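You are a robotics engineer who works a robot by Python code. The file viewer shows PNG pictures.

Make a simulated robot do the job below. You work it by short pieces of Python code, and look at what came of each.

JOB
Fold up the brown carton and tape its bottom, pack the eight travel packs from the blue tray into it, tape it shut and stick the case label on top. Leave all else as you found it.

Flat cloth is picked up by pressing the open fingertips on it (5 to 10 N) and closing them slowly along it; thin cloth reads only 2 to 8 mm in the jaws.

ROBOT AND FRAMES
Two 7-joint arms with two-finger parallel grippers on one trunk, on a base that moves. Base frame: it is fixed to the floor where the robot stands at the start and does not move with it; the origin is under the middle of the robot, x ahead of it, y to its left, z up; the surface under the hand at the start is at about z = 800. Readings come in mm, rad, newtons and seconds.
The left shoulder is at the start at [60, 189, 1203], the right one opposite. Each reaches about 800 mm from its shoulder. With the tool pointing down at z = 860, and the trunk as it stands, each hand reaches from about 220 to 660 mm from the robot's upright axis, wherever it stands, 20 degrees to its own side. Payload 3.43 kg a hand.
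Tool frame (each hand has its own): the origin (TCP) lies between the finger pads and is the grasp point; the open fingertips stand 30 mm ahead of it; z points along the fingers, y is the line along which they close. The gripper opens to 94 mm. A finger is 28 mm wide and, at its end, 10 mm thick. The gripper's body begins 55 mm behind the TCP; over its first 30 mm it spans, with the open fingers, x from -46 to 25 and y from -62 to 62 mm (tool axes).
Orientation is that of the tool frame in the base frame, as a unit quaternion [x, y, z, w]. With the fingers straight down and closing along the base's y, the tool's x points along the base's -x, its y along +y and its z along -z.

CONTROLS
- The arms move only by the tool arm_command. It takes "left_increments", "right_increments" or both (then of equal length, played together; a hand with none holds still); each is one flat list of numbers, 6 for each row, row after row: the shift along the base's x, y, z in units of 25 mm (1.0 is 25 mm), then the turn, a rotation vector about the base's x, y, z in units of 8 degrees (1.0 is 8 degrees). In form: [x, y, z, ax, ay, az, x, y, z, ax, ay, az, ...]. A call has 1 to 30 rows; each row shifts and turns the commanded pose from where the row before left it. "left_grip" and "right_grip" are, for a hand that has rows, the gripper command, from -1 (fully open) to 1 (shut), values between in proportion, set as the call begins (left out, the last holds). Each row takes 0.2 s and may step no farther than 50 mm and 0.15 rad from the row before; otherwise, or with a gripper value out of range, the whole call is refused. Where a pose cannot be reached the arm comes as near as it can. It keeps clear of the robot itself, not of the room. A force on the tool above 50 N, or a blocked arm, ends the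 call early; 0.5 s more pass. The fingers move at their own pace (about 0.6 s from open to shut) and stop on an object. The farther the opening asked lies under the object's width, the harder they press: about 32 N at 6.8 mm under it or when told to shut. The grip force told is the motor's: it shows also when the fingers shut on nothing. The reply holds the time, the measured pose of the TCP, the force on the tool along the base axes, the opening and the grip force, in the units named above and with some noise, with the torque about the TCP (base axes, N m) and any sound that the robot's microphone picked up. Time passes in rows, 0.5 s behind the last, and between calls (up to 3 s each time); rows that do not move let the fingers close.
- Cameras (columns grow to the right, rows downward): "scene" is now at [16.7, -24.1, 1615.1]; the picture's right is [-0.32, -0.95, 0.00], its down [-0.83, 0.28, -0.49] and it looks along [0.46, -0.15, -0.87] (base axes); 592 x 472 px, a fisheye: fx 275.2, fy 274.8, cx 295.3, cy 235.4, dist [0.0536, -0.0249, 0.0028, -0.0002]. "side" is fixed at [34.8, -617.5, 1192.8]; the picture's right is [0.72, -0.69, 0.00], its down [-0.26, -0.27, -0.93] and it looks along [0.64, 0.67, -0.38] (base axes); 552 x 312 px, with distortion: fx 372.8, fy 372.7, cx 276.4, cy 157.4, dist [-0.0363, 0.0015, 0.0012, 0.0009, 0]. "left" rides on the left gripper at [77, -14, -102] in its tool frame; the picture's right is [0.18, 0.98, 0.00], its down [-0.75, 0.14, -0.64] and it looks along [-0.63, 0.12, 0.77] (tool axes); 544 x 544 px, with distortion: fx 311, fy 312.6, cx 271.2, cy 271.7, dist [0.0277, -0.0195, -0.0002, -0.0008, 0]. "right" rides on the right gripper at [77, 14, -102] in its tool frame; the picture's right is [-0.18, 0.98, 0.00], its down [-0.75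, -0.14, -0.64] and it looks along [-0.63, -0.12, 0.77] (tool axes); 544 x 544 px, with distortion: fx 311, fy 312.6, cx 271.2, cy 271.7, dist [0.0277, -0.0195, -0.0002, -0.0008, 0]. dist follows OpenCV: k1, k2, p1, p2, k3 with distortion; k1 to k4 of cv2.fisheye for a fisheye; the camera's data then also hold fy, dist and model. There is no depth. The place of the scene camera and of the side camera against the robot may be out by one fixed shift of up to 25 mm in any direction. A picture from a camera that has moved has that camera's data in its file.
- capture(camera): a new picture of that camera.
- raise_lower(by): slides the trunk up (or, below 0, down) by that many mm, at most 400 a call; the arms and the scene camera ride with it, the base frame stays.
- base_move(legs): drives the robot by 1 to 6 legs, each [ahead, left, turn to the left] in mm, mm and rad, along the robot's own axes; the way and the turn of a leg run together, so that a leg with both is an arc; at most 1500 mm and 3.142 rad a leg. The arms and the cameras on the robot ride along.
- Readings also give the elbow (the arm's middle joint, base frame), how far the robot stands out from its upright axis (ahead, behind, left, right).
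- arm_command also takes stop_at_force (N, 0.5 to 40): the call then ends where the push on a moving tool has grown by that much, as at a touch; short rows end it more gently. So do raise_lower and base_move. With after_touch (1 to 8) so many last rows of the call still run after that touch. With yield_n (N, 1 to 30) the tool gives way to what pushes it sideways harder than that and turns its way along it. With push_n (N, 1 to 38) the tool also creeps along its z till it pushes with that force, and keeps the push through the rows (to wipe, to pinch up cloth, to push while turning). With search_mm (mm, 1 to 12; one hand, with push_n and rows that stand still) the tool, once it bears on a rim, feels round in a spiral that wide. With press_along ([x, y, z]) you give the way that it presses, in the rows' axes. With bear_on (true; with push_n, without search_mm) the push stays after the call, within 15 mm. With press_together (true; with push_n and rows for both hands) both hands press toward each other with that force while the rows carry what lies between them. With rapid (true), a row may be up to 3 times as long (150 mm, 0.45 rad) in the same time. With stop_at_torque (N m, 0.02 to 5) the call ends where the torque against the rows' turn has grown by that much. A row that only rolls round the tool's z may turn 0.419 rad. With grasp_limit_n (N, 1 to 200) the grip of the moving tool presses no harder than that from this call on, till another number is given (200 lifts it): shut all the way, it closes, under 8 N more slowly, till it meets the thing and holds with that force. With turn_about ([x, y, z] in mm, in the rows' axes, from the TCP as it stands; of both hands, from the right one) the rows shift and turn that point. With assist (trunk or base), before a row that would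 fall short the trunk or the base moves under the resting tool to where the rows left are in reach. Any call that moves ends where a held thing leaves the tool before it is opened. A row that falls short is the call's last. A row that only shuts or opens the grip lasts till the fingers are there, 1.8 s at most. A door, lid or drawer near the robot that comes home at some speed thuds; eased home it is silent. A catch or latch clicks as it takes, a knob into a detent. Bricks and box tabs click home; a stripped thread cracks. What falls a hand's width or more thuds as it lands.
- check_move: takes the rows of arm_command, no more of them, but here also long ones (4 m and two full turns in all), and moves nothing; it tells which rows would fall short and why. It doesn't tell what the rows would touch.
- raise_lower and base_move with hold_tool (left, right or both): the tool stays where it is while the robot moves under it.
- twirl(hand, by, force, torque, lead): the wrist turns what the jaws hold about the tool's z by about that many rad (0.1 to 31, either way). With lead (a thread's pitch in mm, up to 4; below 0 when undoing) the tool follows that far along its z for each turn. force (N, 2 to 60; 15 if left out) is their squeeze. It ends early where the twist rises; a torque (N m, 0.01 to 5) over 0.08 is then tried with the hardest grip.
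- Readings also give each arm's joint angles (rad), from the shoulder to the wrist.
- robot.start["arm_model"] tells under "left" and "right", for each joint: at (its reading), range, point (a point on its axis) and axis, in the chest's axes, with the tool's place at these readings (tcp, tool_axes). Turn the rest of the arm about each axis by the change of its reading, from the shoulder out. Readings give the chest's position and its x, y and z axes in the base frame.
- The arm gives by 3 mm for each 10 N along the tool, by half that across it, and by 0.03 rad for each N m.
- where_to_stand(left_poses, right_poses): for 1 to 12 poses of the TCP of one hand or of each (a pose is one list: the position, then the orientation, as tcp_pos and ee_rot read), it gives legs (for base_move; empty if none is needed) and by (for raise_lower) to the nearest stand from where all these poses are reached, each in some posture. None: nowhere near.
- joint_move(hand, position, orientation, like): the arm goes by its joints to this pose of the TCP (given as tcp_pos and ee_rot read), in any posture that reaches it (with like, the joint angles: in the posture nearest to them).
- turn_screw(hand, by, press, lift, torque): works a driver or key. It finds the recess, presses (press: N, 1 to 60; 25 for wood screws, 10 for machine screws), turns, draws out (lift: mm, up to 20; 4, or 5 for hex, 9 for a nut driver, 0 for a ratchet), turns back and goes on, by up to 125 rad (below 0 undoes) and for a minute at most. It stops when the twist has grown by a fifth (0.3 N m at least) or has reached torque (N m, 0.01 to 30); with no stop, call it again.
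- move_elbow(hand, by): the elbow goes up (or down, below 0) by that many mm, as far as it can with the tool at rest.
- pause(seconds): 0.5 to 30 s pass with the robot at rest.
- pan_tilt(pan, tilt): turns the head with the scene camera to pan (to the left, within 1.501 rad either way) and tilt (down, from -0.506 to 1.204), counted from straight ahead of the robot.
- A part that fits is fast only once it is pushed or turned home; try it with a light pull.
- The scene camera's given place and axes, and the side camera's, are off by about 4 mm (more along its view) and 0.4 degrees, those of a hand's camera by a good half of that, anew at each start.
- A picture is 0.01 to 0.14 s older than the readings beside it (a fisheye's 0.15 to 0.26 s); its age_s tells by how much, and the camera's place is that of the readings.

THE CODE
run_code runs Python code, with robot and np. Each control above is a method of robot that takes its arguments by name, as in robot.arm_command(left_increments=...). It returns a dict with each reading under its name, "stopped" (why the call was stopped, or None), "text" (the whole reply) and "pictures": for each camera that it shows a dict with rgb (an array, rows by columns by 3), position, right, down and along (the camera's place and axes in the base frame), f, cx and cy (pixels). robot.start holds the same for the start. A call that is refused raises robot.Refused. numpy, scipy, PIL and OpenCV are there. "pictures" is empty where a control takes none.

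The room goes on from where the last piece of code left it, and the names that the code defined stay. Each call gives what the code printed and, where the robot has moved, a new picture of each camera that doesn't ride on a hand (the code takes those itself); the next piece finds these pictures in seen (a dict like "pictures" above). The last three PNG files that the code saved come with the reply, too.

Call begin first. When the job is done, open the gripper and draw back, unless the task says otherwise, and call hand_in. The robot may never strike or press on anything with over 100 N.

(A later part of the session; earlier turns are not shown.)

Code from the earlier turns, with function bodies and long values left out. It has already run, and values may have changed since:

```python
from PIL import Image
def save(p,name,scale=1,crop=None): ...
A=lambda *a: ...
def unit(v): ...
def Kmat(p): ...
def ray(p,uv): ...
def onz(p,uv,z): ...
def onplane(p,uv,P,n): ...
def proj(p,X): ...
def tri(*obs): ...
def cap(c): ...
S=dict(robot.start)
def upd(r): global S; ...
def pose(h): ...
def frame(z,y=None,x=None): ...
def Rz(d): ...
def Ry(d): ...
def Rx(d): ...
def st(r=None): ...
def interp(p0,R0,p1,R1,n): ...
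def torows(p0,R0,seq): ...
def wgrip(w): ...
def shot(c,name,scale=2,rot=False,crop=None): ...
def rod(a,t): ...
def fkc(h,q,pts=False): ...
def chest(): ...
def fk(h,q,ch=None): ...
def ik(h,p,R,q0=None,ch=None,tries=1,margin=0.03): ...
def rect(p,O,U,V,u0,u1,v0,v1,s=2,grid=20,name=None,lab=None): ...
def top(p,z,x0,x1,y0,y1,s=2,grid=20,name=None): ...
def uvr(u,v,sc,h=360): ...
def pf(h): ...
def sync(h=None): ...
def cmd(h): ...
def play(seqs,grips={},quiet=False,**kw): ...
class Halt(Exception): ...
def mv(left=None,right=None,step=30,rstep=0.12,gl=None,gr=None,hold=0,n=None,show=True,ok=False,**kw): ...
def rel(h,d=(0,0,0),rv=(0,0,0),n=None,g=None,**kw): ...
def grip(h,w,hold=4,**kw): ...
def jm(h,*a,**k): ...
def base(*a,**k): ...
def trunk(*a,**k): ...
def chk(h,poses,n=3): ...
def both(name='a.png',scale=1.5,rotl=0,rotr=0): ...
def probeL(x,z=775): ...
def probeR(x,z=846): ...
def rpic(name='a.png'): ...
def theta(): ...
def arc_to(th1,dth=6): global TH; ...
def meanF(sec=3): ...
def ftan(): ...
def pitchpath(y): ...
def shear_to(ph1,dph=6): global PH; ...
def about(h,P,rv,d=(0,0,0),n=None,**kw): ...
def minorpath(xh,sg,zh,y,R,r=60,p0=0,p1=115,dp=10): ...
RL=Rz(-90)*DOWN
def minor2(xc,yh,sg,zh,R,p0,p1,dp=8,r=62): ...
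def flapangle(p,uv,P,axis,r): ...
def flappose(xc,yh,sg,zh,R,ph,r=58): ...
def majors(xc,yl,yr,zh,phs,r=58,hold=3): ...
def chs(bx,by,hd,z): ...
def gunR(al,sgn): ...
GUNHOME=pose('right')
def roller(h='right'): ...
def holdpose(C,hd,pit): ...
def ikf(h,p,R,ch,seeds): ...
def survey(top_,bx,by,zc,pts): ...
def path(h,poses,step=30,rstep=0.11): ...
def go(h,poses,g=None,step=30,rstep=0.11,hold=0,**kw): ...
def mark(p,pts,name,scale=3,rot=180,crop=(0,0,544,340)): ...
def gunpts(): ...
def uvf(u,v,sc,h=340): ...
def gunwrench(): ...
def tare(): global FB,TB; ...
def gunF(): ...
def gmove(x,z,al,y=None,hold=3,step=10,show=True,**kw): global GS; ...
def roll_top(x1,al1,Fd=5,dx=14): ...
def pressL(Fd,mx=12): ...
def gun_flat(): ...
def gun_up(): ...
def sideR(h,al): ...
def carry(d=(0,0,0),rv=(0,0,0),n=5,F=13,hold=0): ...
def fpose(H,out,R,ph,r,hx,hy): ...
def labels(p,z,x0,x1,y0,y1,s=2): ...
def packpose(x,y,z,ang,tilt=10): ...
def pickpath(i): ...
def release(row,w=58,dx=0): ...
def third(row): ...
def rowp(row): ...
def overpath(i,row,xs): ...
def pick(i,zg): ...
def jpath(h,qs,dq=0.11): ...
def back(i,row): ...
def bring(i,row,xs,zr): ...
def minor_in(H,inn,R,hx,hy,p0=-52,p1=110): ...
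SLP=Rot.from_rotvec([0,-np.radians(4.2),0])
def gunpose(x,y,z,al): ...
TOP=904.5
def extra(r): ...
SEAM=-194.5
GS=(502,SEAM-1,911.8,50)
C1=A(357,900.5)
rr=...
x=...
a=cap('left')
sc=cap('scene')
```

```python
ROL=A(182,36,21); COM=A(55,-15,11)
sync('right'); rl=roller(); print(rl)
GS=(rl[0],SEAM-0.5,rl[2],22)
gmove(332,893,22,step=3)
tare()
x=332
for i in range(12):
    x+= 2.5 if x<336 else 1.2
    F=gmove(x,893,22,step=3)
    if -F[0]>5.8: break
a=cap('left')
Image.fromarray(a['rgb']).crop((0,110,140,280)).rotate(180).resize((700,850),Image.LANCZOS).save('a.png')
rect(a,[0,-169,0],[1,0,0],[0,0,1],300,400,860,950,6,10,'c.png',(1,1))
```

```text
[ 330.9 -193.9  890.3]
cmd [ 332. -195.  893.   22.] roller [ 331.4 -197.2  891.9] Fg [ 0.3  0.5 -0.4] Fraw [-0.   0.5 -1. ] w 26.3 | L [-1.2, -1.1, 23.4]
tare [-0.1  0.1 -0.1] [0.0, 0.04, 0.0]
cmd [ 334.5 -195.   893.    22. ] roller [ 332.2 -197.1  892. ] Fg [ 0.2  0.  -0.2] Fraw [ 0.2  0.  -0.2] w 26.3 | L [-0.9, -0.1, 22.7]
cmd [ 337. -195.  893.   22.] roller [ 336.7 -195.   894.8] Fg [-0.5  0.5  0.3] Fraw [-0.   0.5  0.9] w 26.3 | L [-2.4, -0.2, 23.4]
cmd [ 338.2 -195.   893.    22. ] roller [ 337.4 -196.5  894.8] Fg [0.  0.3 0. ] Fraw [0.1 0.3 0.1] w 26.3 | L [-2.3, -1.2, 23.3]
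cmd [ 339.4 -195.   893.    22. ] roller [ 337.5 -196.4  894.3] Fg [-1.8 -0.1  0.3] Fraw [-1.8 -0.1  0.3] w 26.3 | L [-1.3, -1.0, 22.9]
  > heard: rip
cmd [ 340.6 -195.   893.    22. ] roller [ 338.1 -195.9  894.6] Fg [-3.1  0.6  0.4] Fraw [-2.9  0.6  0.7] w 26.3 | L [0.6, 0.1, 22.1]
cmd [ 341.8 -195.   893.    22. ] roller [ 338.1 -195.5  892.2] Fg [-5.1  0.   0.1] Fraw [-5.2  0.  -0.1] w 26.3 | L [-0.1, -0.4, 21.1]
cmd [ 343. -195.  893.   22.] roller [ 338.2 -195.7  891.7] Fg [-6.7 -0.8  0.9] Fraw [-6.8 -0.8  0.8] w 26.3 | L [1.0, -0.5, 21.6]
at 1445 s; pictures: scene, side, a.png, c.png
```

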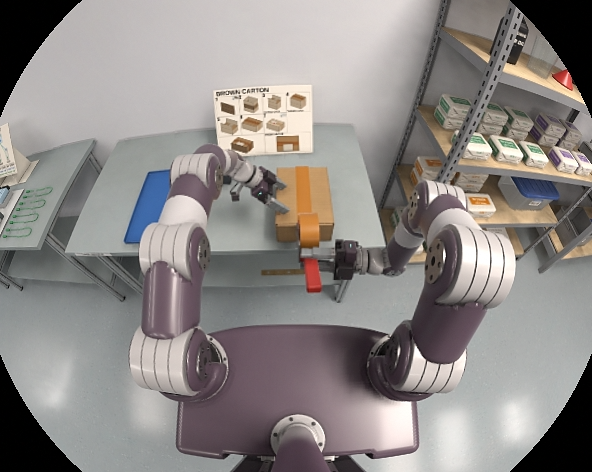

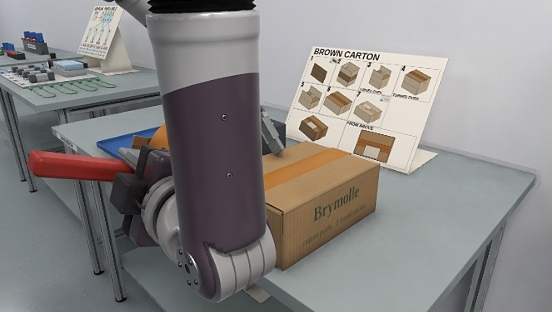

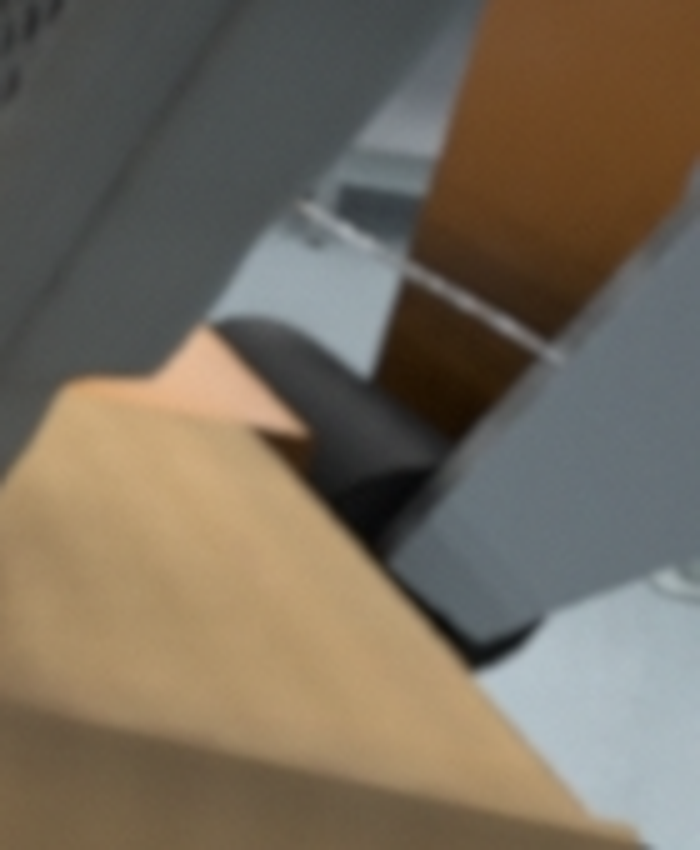

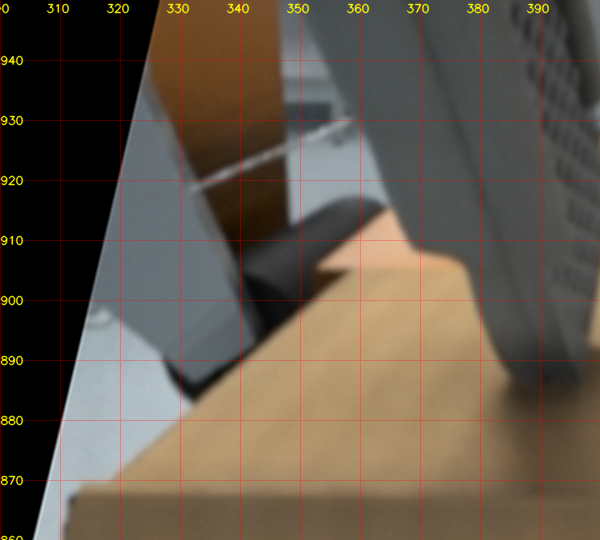

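```python
x=343
for z in (887,880,873,866,859,852,846):
    F=gmove(x,z,22,step=4)
    x-=np.clip((-F[0]-6.3)*0.4,-1.2,1.5)
    if F[2]>5 or S['right_width']>26.9: print('HANG'); break
shot('left','a.png',1.5,rot=True)
```

```text
cmd [ 343. -195.  887.   22.] roller [ 338.8 -196.4  885.9] Fg [-7.3  0.9  0.9] Fraw [-7.5  0.9  0.6] w 26.3 | L [1.2, -0.8, 20.8]
  > heard: rip
cmd [ 342.6 -195.   880.    22. ] roller [ 339.2 -196.   879.8] Fg [-5.5  0.1  0.5] Fraw [-5.5  0.1  0.6] w 26.3 | L [-0.2, -0.7, 20.9]
cmd [ 342.9 -195.   873.    22. ] roller [ 339.5 -196.8  873.2] Fg [-4.   0.1 -0. ] Fraw [-3.6  0.1  0.6] w 26.3 | L [-0.4, -0.5, 22.1]
  > heard: rip
cmd [ 343.8 -195.   866.    22. ] roller [ 339.5 -194.7  863.4] Fg [-7.8  0.3  0.9] Fraw [-8.   0.3  0.6] w 26.3 | L [1.1, -0.8, 21.7]
cmd [ 343.2 -195.   859.    22. ] roller [ 339.8 -195.   858.8] Fg [-7.5  0.5  0.9] Fraw [-7.8  0.5  0.6] w 26.3 | L [1.5, -1.2, 22.0]
  > heard: snap, rip
cmd [ 342.7 -195.   852.    22. ] roller [ 339.4 -194.7  852.2] Fg [-7.  -0.4  0.7] Fraw [-6.5 -0.4  1.4] w 26.3 | L [1.6, -0.2, 21.7]
cmd [ 342.5 -195.   846.    22. ] roller [ 339.3 -196.   846.6] Fg [-5.  -0.4  0.2] Fraw [-4.7 -0.4  0.6] w 26.3 | L [0.0, -0.3, 21.6]
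at 1453 s; pictures: scene, side, a.png
```

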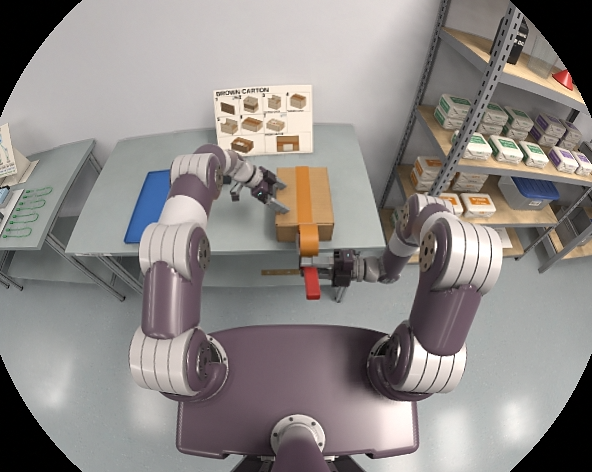

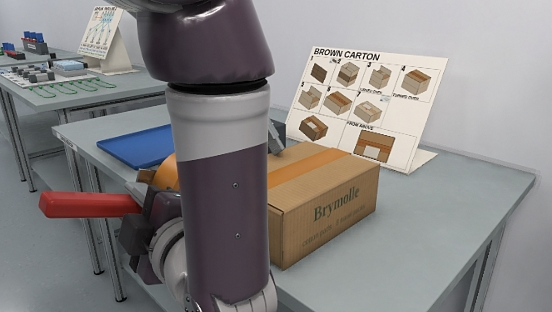

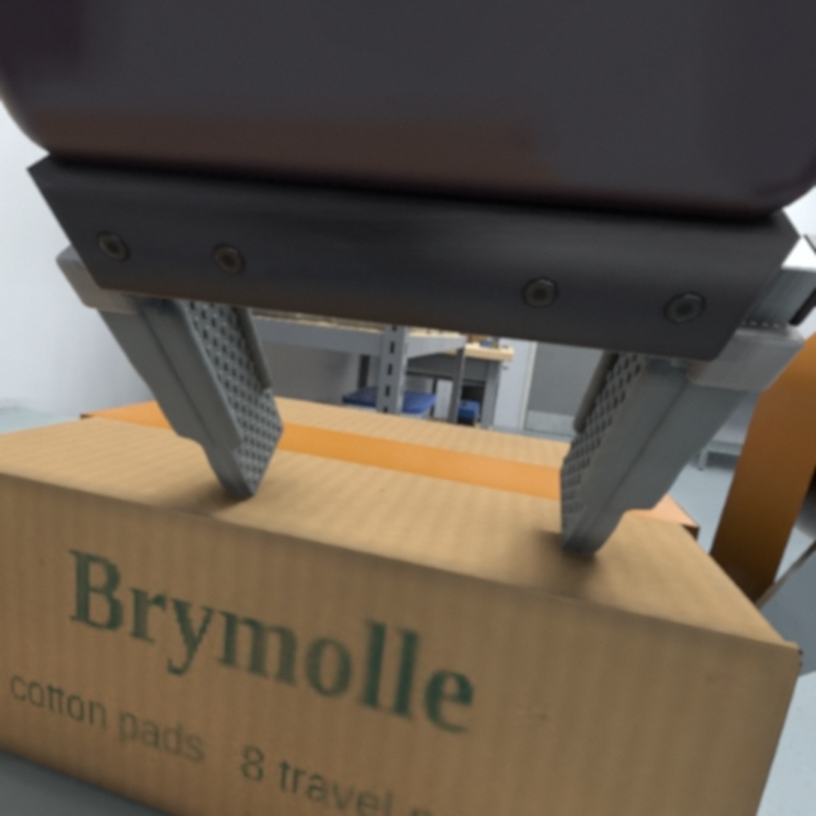

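```python
gmove(338,846,22,step=2)
gmove(334,846,22,step=2)
sync('left'); p,R=cmd('left')
mv(left=(p+A(0,5,20),R),step=5,hold=1)
q,Rq=holdpose([330,-60,900],-80,55)
go('left',[(p+A(0,60,50),R),(q+A(0,0,40),Rq),(q,Rq)],step=25,hold=2)
a=shot('left','a.png',1.8,rot=True)
rect(a,[0,-169,0],[1,0,0],[0,0,1],270,400,800,930,6,10,'c.png',(1,1)); print(a['position'])
```

```text
cmd [ 338. -195.  846.   22.] roller [ 338.6 -196.7  848. ] Fg [ 0.6  0.6 -0.8] Fraw [ 0.9  0.6 -0.4] w 26.3 | L [-1.3, 0.1, 22.7]
cmd [ 334. -195.  846.   22.] roller [ 334.2 -195.6  848.1] Fg [-0.2 -0.3 -0.1] Fraw [-0.1 -0.3  0.1] w 26.3 | L [-0.7, -0.3, 23.2]
left [ 448.  -108.3  943.8] err [ -3.2  -2.5 -11.4] 0.6deg F [-0.2, -0.2, 0.1] w 94.1 g 0.1
left [322.8 -45.3 921.2] F [-0.4  0.3  0.5] T [0.01, 0.0, 0.0] w 94.1 
  q [0.117, 0.777, 0.483, 1.527, -1.993, -0.672, 0.593]
[289.6  73.3 962.3]
at 1459 s; pictures: scene, side, a.png, c.png
```

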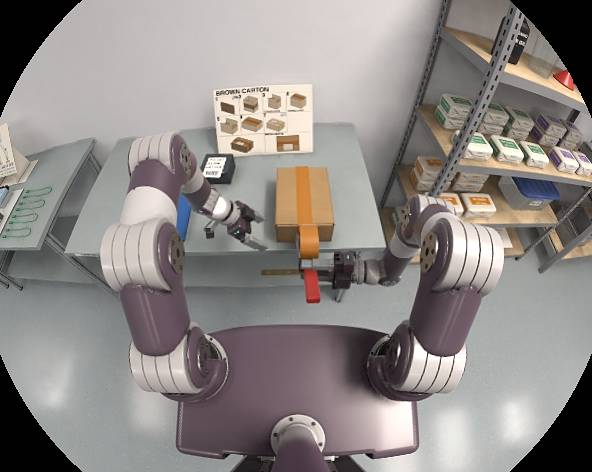

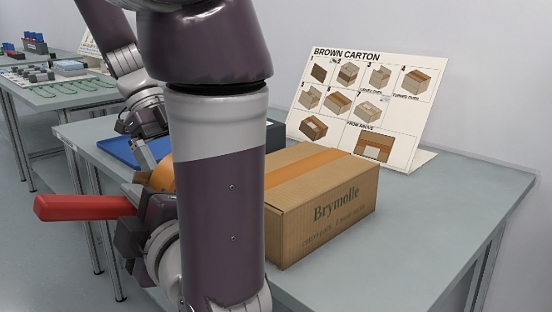

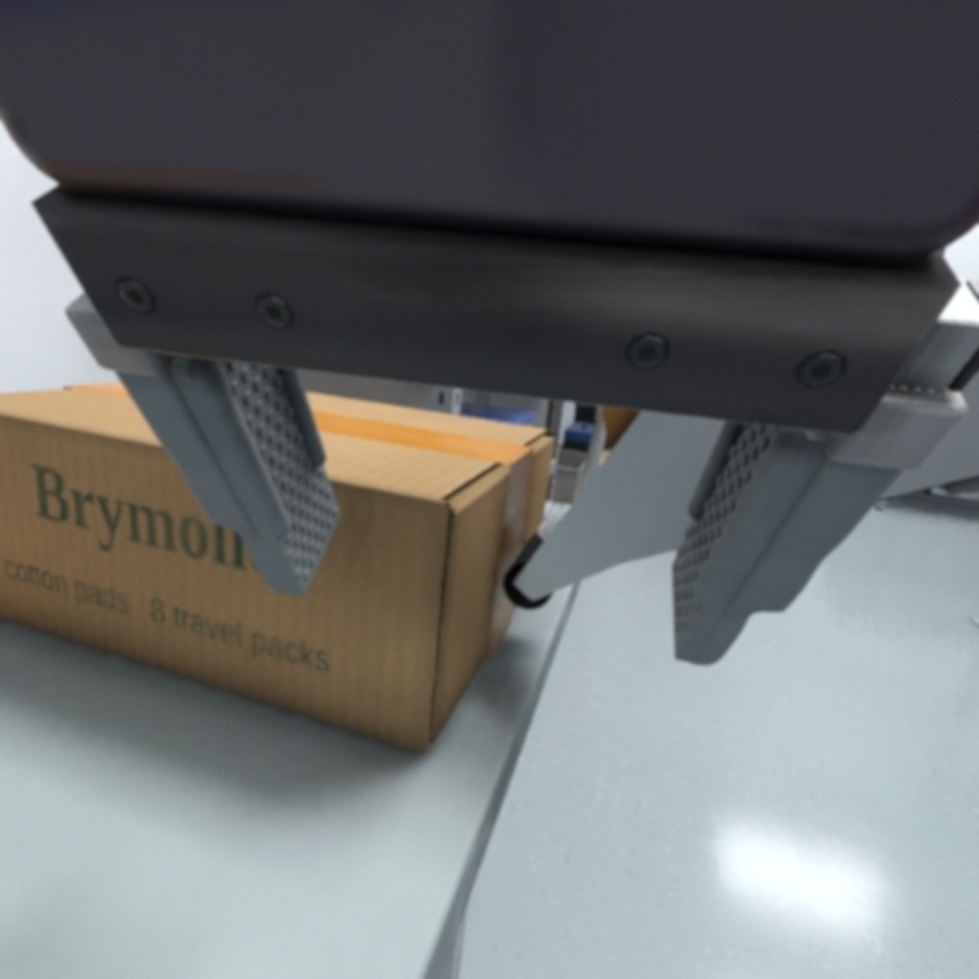

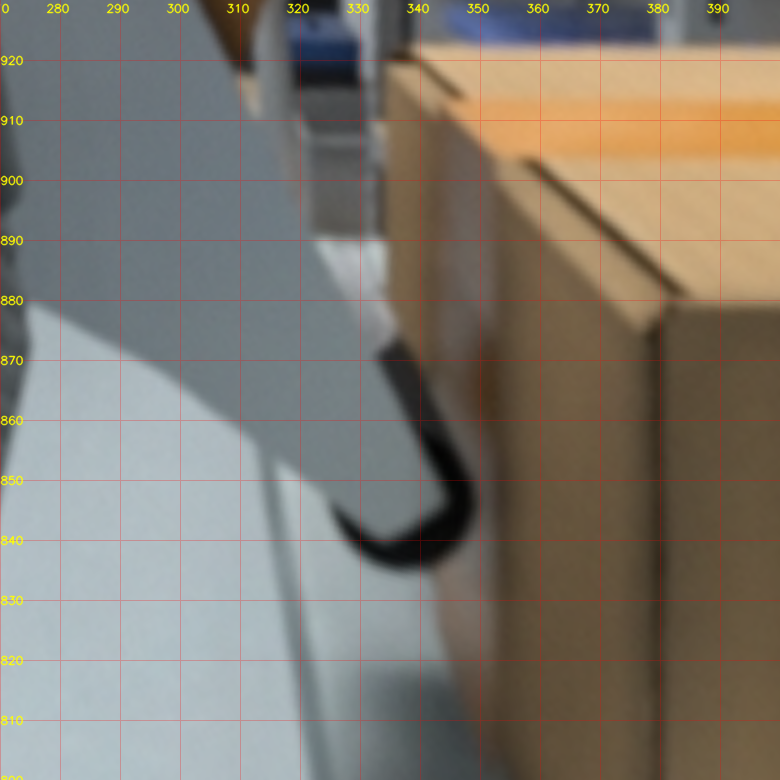

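```python
gmove(324,846,22,step=2)
q,Rq=holdpose([300,-85,872],-68,55)
go('left',[(q,Rq)],step=15,hold=2)
a=cap('left'); u=proj(a,[340,-185,860])[0]; print(u,a['position'])
Image.fromarray(a['rgb']).crop((int(u[0])-80,int(u[1])-90,int(u[0])+80,int(u[1])+90)).rotate(180).resize((960,1080),Image.LANCZOS).save('a.png')
rect(a,[352,0,0],[0,-1,0],[0,0,1],100,290,795,915,5,10,'c.png',(-1,1))
```

```text
cmd [ 324. -195.  846.   22.] roller [ 325.5 -198.6  848.9] Fg [-0.4 -0.9  0.2] Fraw [-0.4 -0.9  0.1] w 26.3 | L [-0.4, -0.6, 0.7]
left [290.  -69.4 894.1] F [ 0.4 -0.4 -0.5] T [0.0, 0.01, 0.01] w 94.1 
  q [0.042, 0.658, 0.735, 1.576, -1.485, -0.564, 0.311]
[256.8 266.4] [232.6  37.8 934.1]
at 1463 s; pictures: scene, side, a.png, c.png
```

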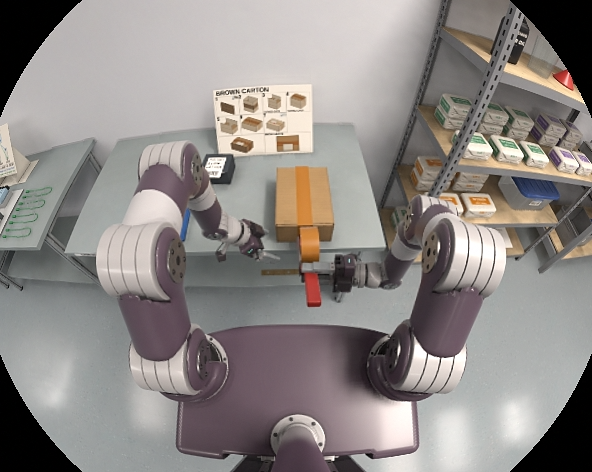

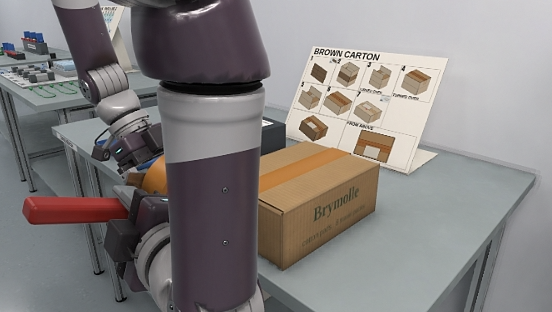

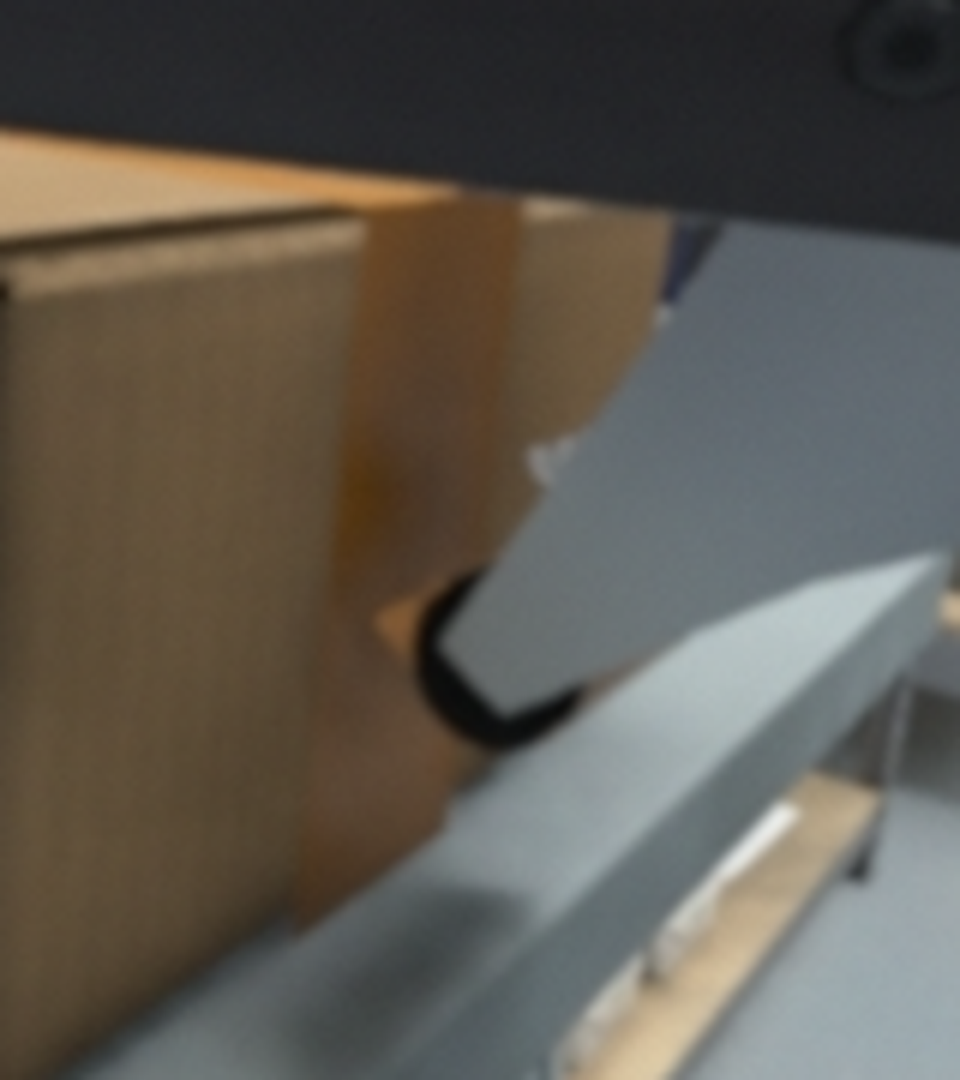

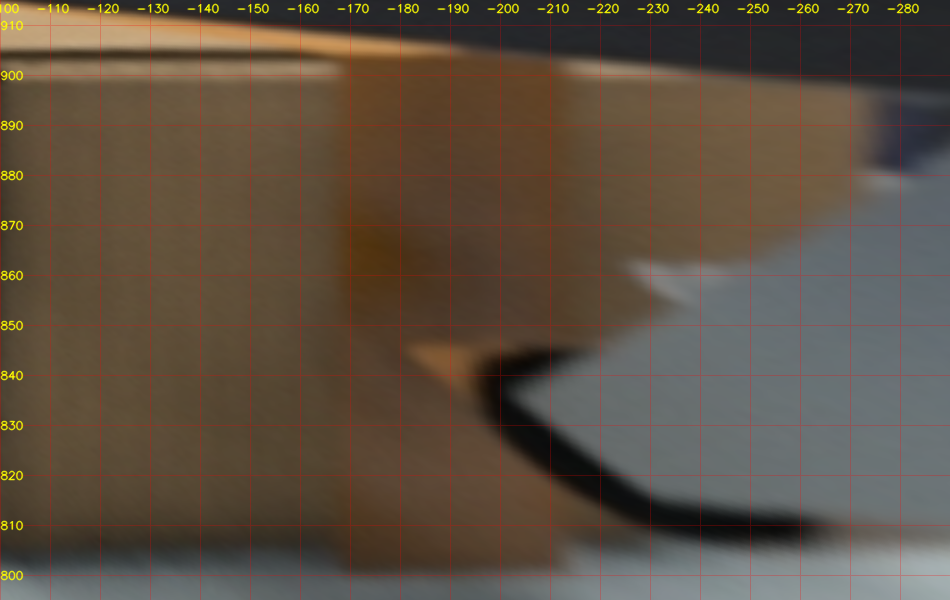

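```python
p,R=holdpose([450,SEAM+64,TOP],-85,50)
go('left',[(cmd('left')[0]+A(0,30,90),cmd('left')[1]),(p+A(0,50,70),R),(p+A(0,0,15),R)],step=25,hold=1)
mv(left=(p+A(0,0,-4),R),step=5,hold=2)
pressL(21)
gmove(336,846,22,step=4)
x=338
for i in range(8):
    x+=1.3
    F=gmove(x,846,22,step=3)
    if -F[0]>5.5: break
for al in range(26,58,4):
    S.pop('heard',None)
    F=gmove(x,846,al,step=3)
    x-=np.clip((-F[0]-6)*0.4,-1.2,1.5)
    if 'snap' in str(S.get('heard','')) or S['right_width']>26.9: break
```

```text
left [ 442.9 -115.1  941.3] F [-0.2 -0.4 -0.3] T [0.04, 0.01, -0.01] w 94.1 
  q [-0.012, 1.171, 0.161, 1.023, -2.243, -0.939, 1.065]
left [ 442.7 -114.5  936.1] err [-5.6 -3.2  3.6] 0.6deg F [-5.0, -3.1, 29.8] w 93.7 g 0.1
left [ 442.7 -114.5  936.1] F [-5.  -3.1 29.8] T [-0.39, 0.26, 0.0] w 93.7 
cmd [ 336. -195.  846.   22.] roller [ 335.8 -197.5  848.6] Fg [ 0.2 -0.9 -0.4] Fraw [ 0.8 -0.9  0.4] w 26.3 | L [-5.5, -2.2, 29.3]
cmd [ 339.3 -195.   846.    22. ] roller [ 338.5 -196.1  847.9] Fg [-2.3  0.3 -0.4] Fraw [-2.6  0.3 -0.7] w 26.3 | L [-4.0, -3.1, 29.6]
cmd [ 340.6 -195.   846.    22. ] roller [ 338.5 -196.4  847.1] Fg [-4.4 -1.3  0.4] Fraw [-4.  -1.3  0.9] w 26.3 | L [-3.4, -2.8, 28.2]
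cmd [ 341.9 -195.   846.    22. ] roller [ 338.4 -194.9  846.9] Fg [-6.9  0.   0.9] Fraw [-6.8  0.   1.1] w 26.3 | L [-3.1, -3.0, 27.1]
cmd [ 341.9 -195.   846.    26. ] roller [ 339.  -196.5  845.8] Fg [-5.4 -0.9 -0. ] Fraw [-5.5 -0.9 -0.1] w 26.3 | L [-3.3, -2.3, 28.8]
cmd [ 342.1 -195.   846.    30. ] roller [ 339.5 -196.1  844.3] Fg [-5.5 -0.5 -0.2] Fraw [-4.5 -0.5  0.8] w 26.3 | L [-3.6, -2.6, 27.3]
cmd [ 342.3 -195.   846.    34. ] roller [ 338.9 -195.8  846.3] Fg [-5.1 -1.1 -0.2] Fraw [-5.5 -1.1 -0.4] w 26.3 | L [-3.5, -3.4, 28.3]
cmd [ 342.7 -195.   846.    38. ] roller [ 340.7 -196.2  846.1] Fg [-4.4 -0.6 -0.2] Fraw [-5.  -0.6 -0.7] w 26.3 | L [-4.1, -2.6, 28.4]
cmd [ 343.3 -195.   846.    42. ] roller [ 339.4 -196.4  846.2] Fg [-5.7 -0.1  0.2] Fraw [-5.  -0.1  0.7] w 26.3 | L [-3.6, -3.3, 27.5]
cmd [ 343.4 -195.   846.    46. ] roller [ 340.2 -198.4  845.7] Fg [-4.4  0.   0.6] Fraw [-4.2  0.   0.7] w 26.3 | L [-3.9, -2.6, 27.5]
  > heard: snap
cmd [ 344.1 -195.   846.    50. ] roller [ 337.1 -195.   845.6] Fg [-4.5  0.4 -0.2] Fraw [-5.2  0.4 -0.6] w 26.4 | L [-3.6, -3.0, 27.9]
at 1479 s; pictures: scene, side
```

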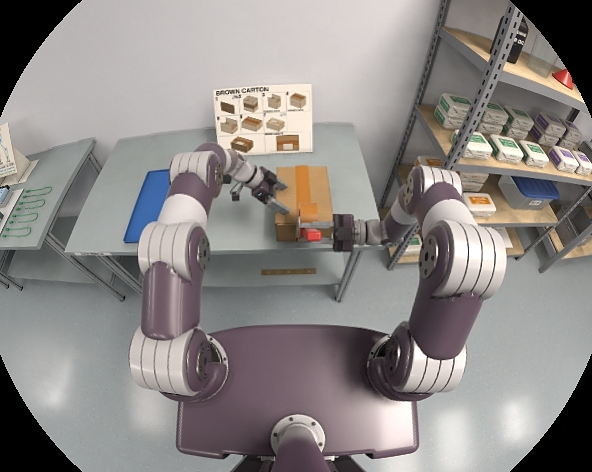

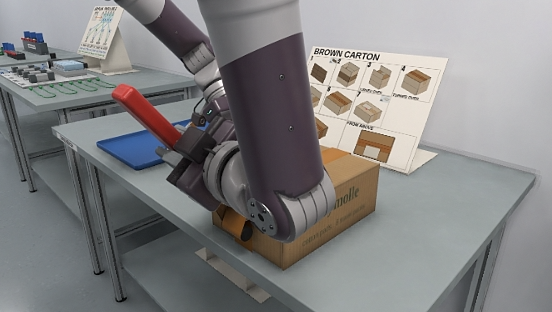

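```python
gmove(330,846,50,step=5)
gmove(295,850,50,step=8)
gmove(270,960,50,y=-290,step=20)
sync('left'); p,R=cmd('left')
mv(left=(p+A(0,5,25),R),step=5,hold=1)
q,Rq=holdpose([250,-150,872],-25,55)
go('left',[(p+A(0,60,60),R),(holdpose([280,-80,930],-60,55)),(q,Rq)],step=25,hold=2)
a=shot('left','a.png',1.8,rot=True)
rect(a,[352,0,0],[0,-1,0],[0,0,1],90,300,790,915,5,10,'c.png',(-1,1)); print(a['position'])
shot('side','b.png',4,crop=(195,130,395,280))
```

```text
cmd [ 330. -195.  846.   50.] roller [ 330.9 -195.8  847.9] Fg [-0.6 -0.1  0.9] Fraw [-0.6 -0.1  0.8] w 26.3 | L [-5.6, -2.1, 29.2]
cmd [ 295. -195.  850.   50.] roller [ 297.8 -195.7  853.9] Fg [ 0.3  0.6 -0.3] Fraw [-0.4  0.6 -0.7] w 26.3 | L [-4.7, -3.4, 28.5]
cmd [ 270 -290  960   50] roller [ 274.2 -290.5  965. ] Fg [-0.1 -0.5  0.1] Fraw [ 0.3 -0.5  0.3] w 26.3 | L [-4.2, -2.6, 27.5]
left [ 445.4 -106.1  948.3] err [  2.2   3.3 -12.8] 0.8deg F [-0.2, 0.5, -0.3] w 94.0 g 0.1
left [ 235.7 -140.6  892.7] F [-0.2  0.1  0.5] T [0.01, -0.02, 0.04] w 94.0 
  q [-0.48, 0.255, 1.253, 1.562, 0.061, -0.525, -0.009]
[ 121.6 -103.2  933.8]
at 1490 s; pictures: scene, side, a.png, c.png, b.png
```

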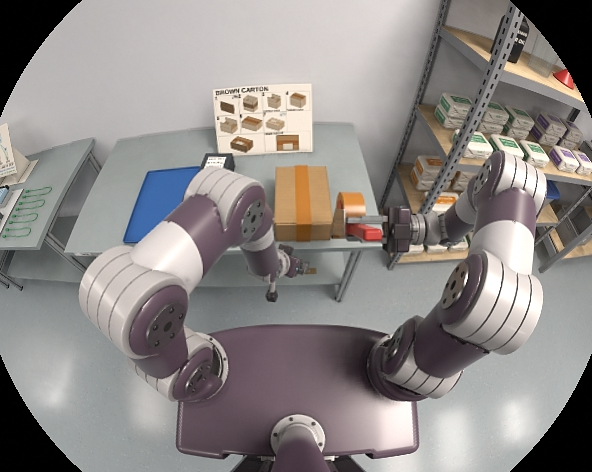

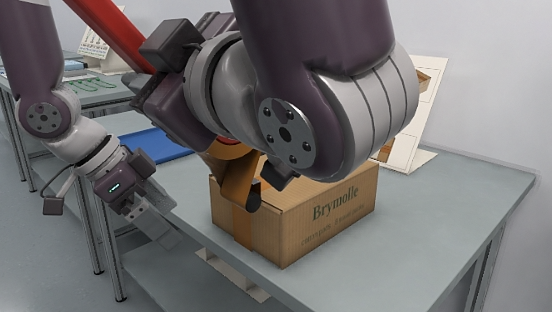

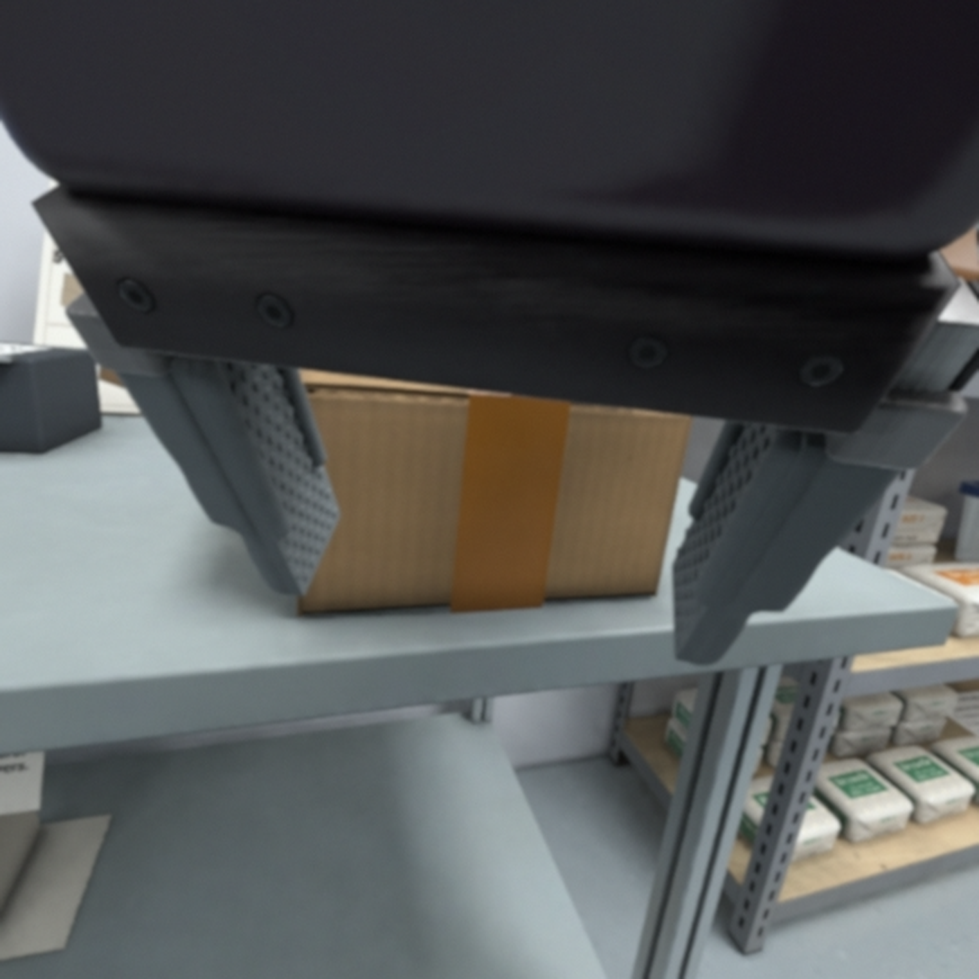

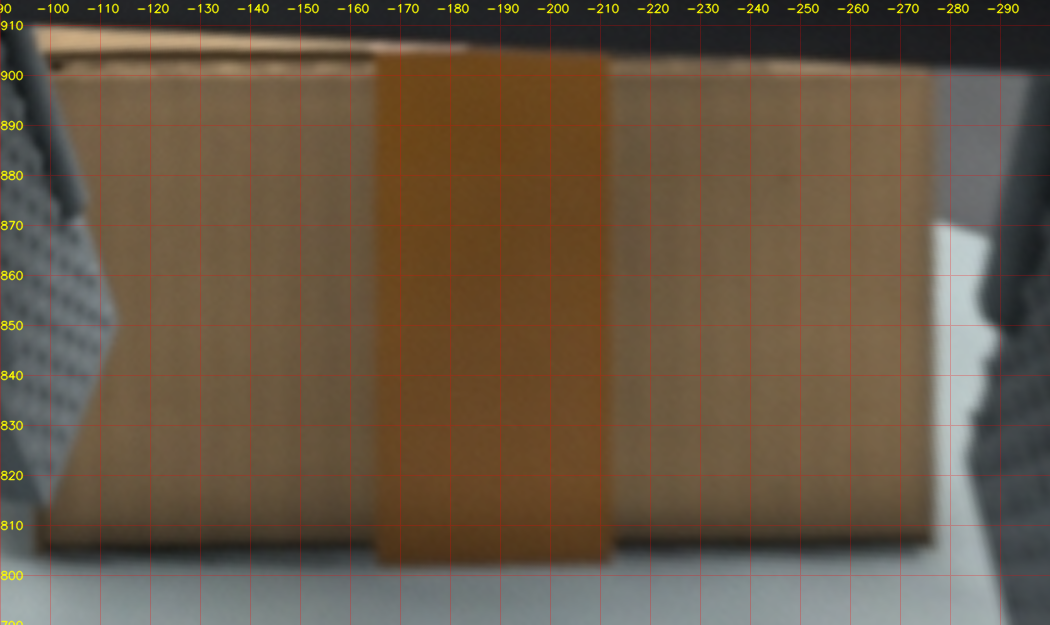

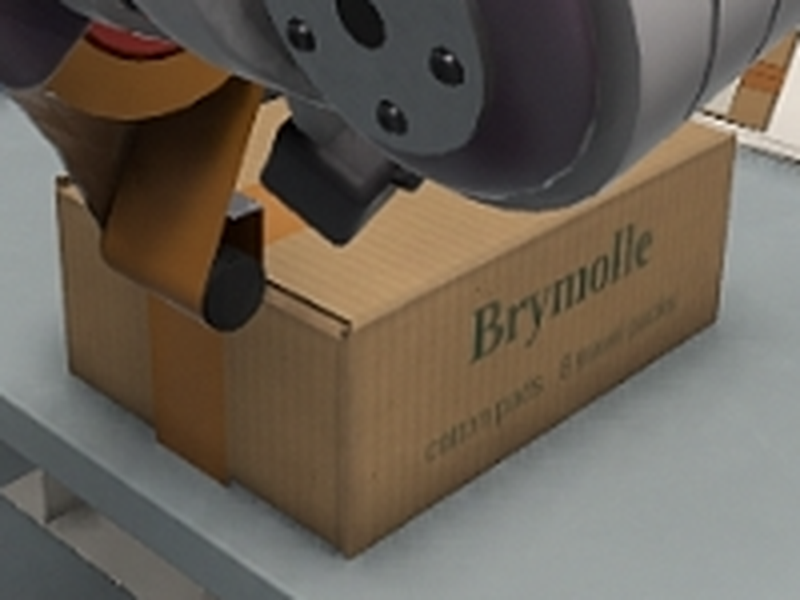

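```python
go('left',[holdpose([230,-40,960],-55,55)],step=25)
gmove(330,1030,45,y=-290,step=20)
trunk(40)
c=A(S['chest position'])
jm('left',[c[0]+380,c[1]+230,c[2]-160],RL,like=[0.054,0.206,0.588,1.817,0,0.525,-1.614])
gun_flat(); st()
shot('right','a.png',1.2)
```

```text
left [219.2 -24.2 979.9] F [-0.1 -0.3  0.9] T [-0.01, 0.01, 0.03] w 94.0 
  q [0.188, 0.157, 0.855, 1.991, -1.337, -0.559, 0.236]
cmd [ 330 -290 1030   45] roller [ 333.3 -292.7 1031.6] Fg [-0.2  0.6  0.6] Fraw [-0.6  0.6  0.3] w 26.3 | L [0.6, 0.5, 0.4]
chest [-154.0, -160.3, 1237.4] None
jm left [ 226.    69.9 1077.1] err [ 0.   0.2 -0.3] 0.2 [0.143, 0.12, 0.602, 1.866, 0.002, 0.552, -1.705] None
every row is in reach
right [ 351.1 -348.7 1214.1] F [ 0.3 -1.1 -4. ] T [-0.26, 0.05, -0.04] w 26.3 
  q [-0.021, -0.084, 1.047, 1.902, 0.016, -1.295, 1.567]
right [ 232.2 -350.3 1151.4] F [-0.2 -0.1 -3.9] T [-0.28, -0.09, 0.0] w 26.3 
  q [-0.01, 0.096, 0.405, 1.909, -0.002, 0.73, 1.569]
left [ 226.8   70.8 1077.8] z [0.0, -0.0, -1.0] y [1.0, -0.0, 0.0] F [-0.5, 0.0, 0.0] T [-0.02, -0.01, 0.0] w 94.0 g 0.1
right [ 232.2 -350.3 1151.4] z [0.0, -0.0, -1.0] y [1.0, 0.0, -0.0] F [-0.2, -0.1, -3.9] T [-0.28, -0.09, 0.0] w 26.3 g 32.1
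t 1509.0 stopped None
at 1509 s; pictures: scene, side, a.png
```

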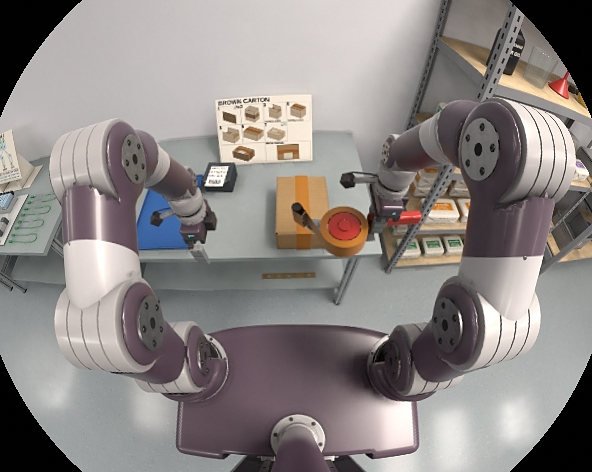

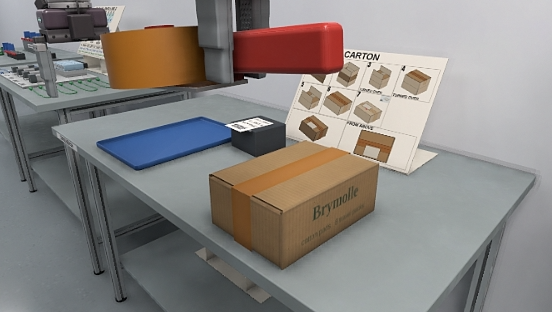

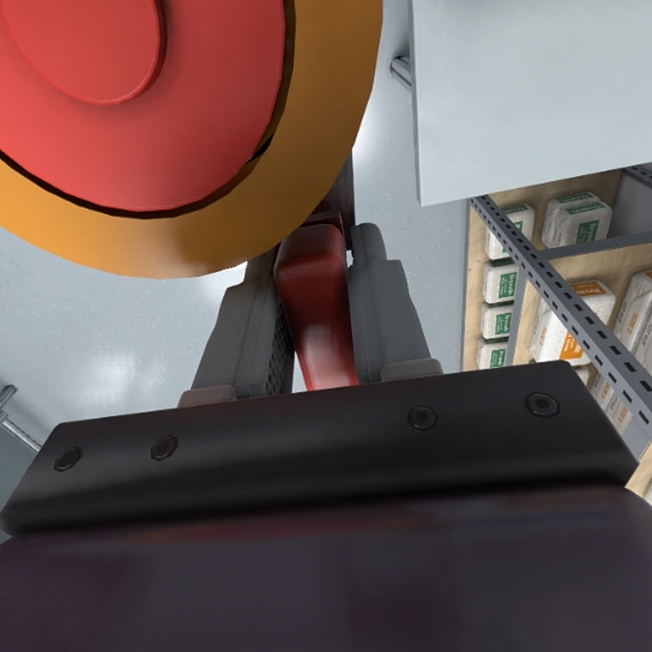

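```python
def drive_to(x,y,h=None):
    bx,by_,bh=S['robot x, y, heading']
    d=Rz(-np.degrees(bh)).apply([x-bx,y-by_,0])
    base([d[0],d[1],0])
    if h is not None:
        base([0,0,h-S['robot x, y, heading'][2]])
drive_to(-20,325)
sc=shot('scene','a.png',2)
print(GUNHOME if 'GUNHOME' in globals() else None, S['stands out'])
```

```text
base [-21.0, 313.9, -0.011] chest [-18.4, 315.2, 1254.1] None
(array([870. , 392.1, 835.9]), Rotation.from_matrix(array([[-0.2,  1. , -0. ],
                            [ 1. ,  0.2, -0. ],
                            [ 0. , -0. , -1. ]]))) [442.0, 254.0, 340.0, 264.0]
at 1512 s; pictures: scene, side, a.png
```

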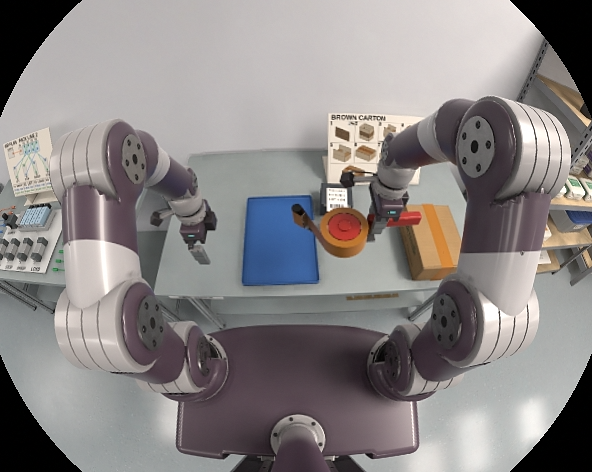

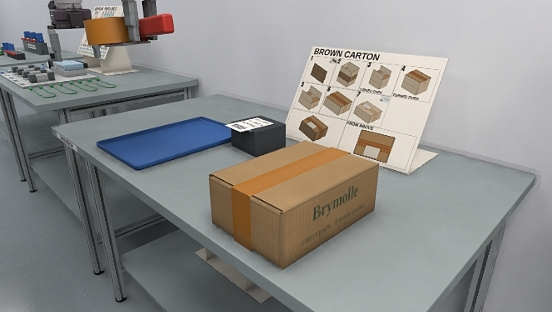

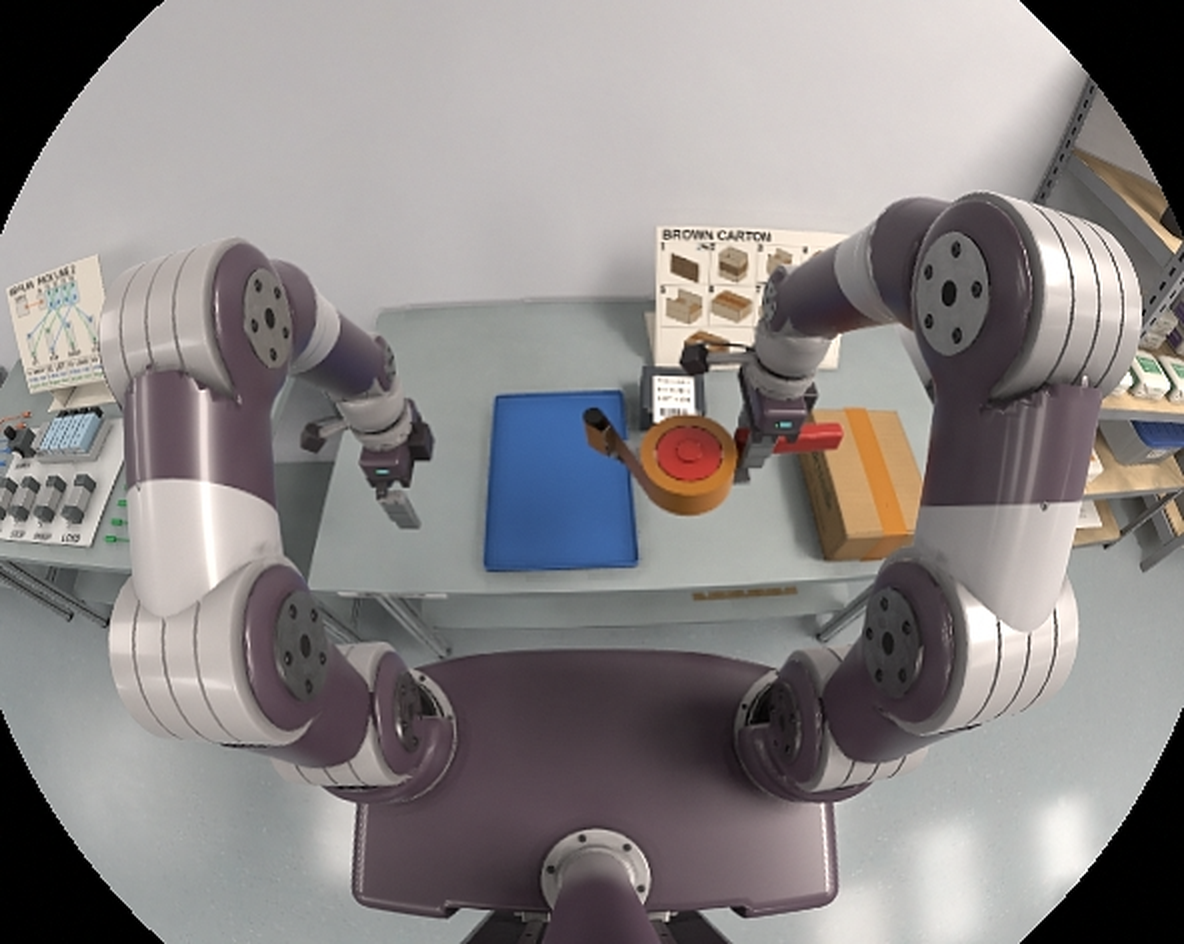

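```python
base([0,10,np.pi/2-S['robot x, y, heading'][2]])
c=A(S['chest position']); hd=S['robot x, y, heading'][2]
sh=c+Rz(np.degrees(hd)).apply([60,-189.3,0]); p0,R0=cmd('right'); print(sh,p0)
P=[(sh+Rz(-a).apply(p0-sh),Rz(-a)*R0) for a in (22,44,66,88)]
t=chk('right',P,3); print(t)
if 'every row' in t: go('right',P)
st()
```

```text
base [-27.8, 319.9, 1.55] chest [-26.9, 323.7, 1254.3] None
[ 163.6  379.8 1254.3] [ 166.7  709.2 1151.1]
every row is in reach
right [ 491.6  386.7 1148.8] F [-0.2  0.9 -4. ] T [-0.28, -0.11, -0.01] w 26.3 
  q [1.518, 0.077, 0.41, 1.901, -0.009, 0.752, 1.585]
left [-252.3  705.4 1077.6] z [0.0, 0.0, -1.0] y [0.01, 1.0, 0.0] F [0.2, 0.2, 0.4] T [0.0, 0.01, -0.02] w 94.0 g 0.1
right [ 491.6  386.7 1148.8] z [-0.0, -0.01, -1.0] y [1.0, 0.02, -0.0] F [-0.2, 0.9, -4.0] T [-0.28, -0.11, -0.01] w 26.3 g 31.9
t 1521.5 stopped None
at 1521 s; pictures: scene, side
```

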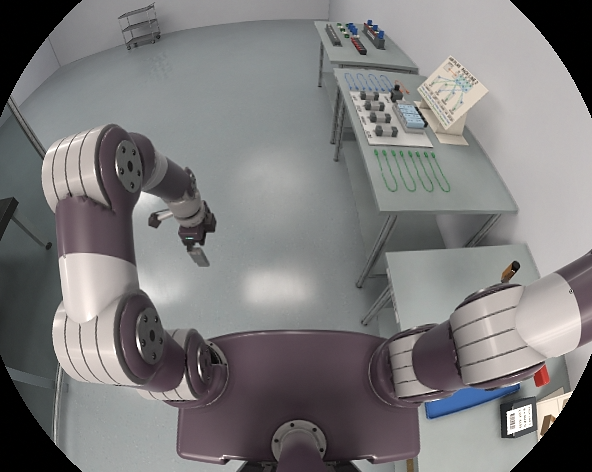

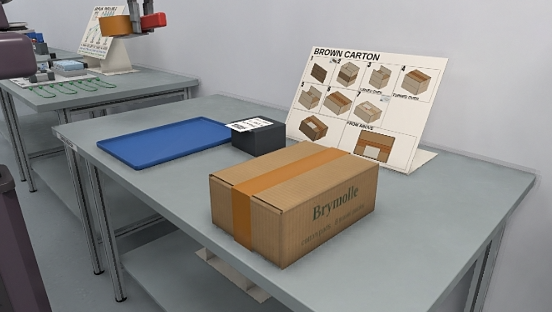

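```python
drive_to(143,332)
ph,Rh=GUNHOME; Rp=Rh*SLP.inv(); pp=ph+Rh.apply([9,0,0])
P=[(A(760,395,1040),Rp),(pp+A(0,0,90),Rp),(pp+A(0,0,20),Rp)]
t=chk('right',P+[(pp+A(0,0,-4),Rp)],3); print(t)
if 'every row' in t: go('right',P,hold=2)
robot.pan_tilt(pan=-1.45,tilt=0.75)
shot('scene','a.png',2); shot('right','b.png',1.2)
```

```text
base [150.1, 333.5, 1.548] chest [150.8, 333.9, 1246.5] None
every row is in reach
right [869.2 401.  858. ] F [ 0.6 -0.4 -3.3] T [-0.25, -0.15, 0.0] w 26.3 
  q [1.552, 1.381, 0.209, 0.77, 0.103, 0.803, 1.309]
at 1530 s; pictures: scene, side, a.png, b.png
```

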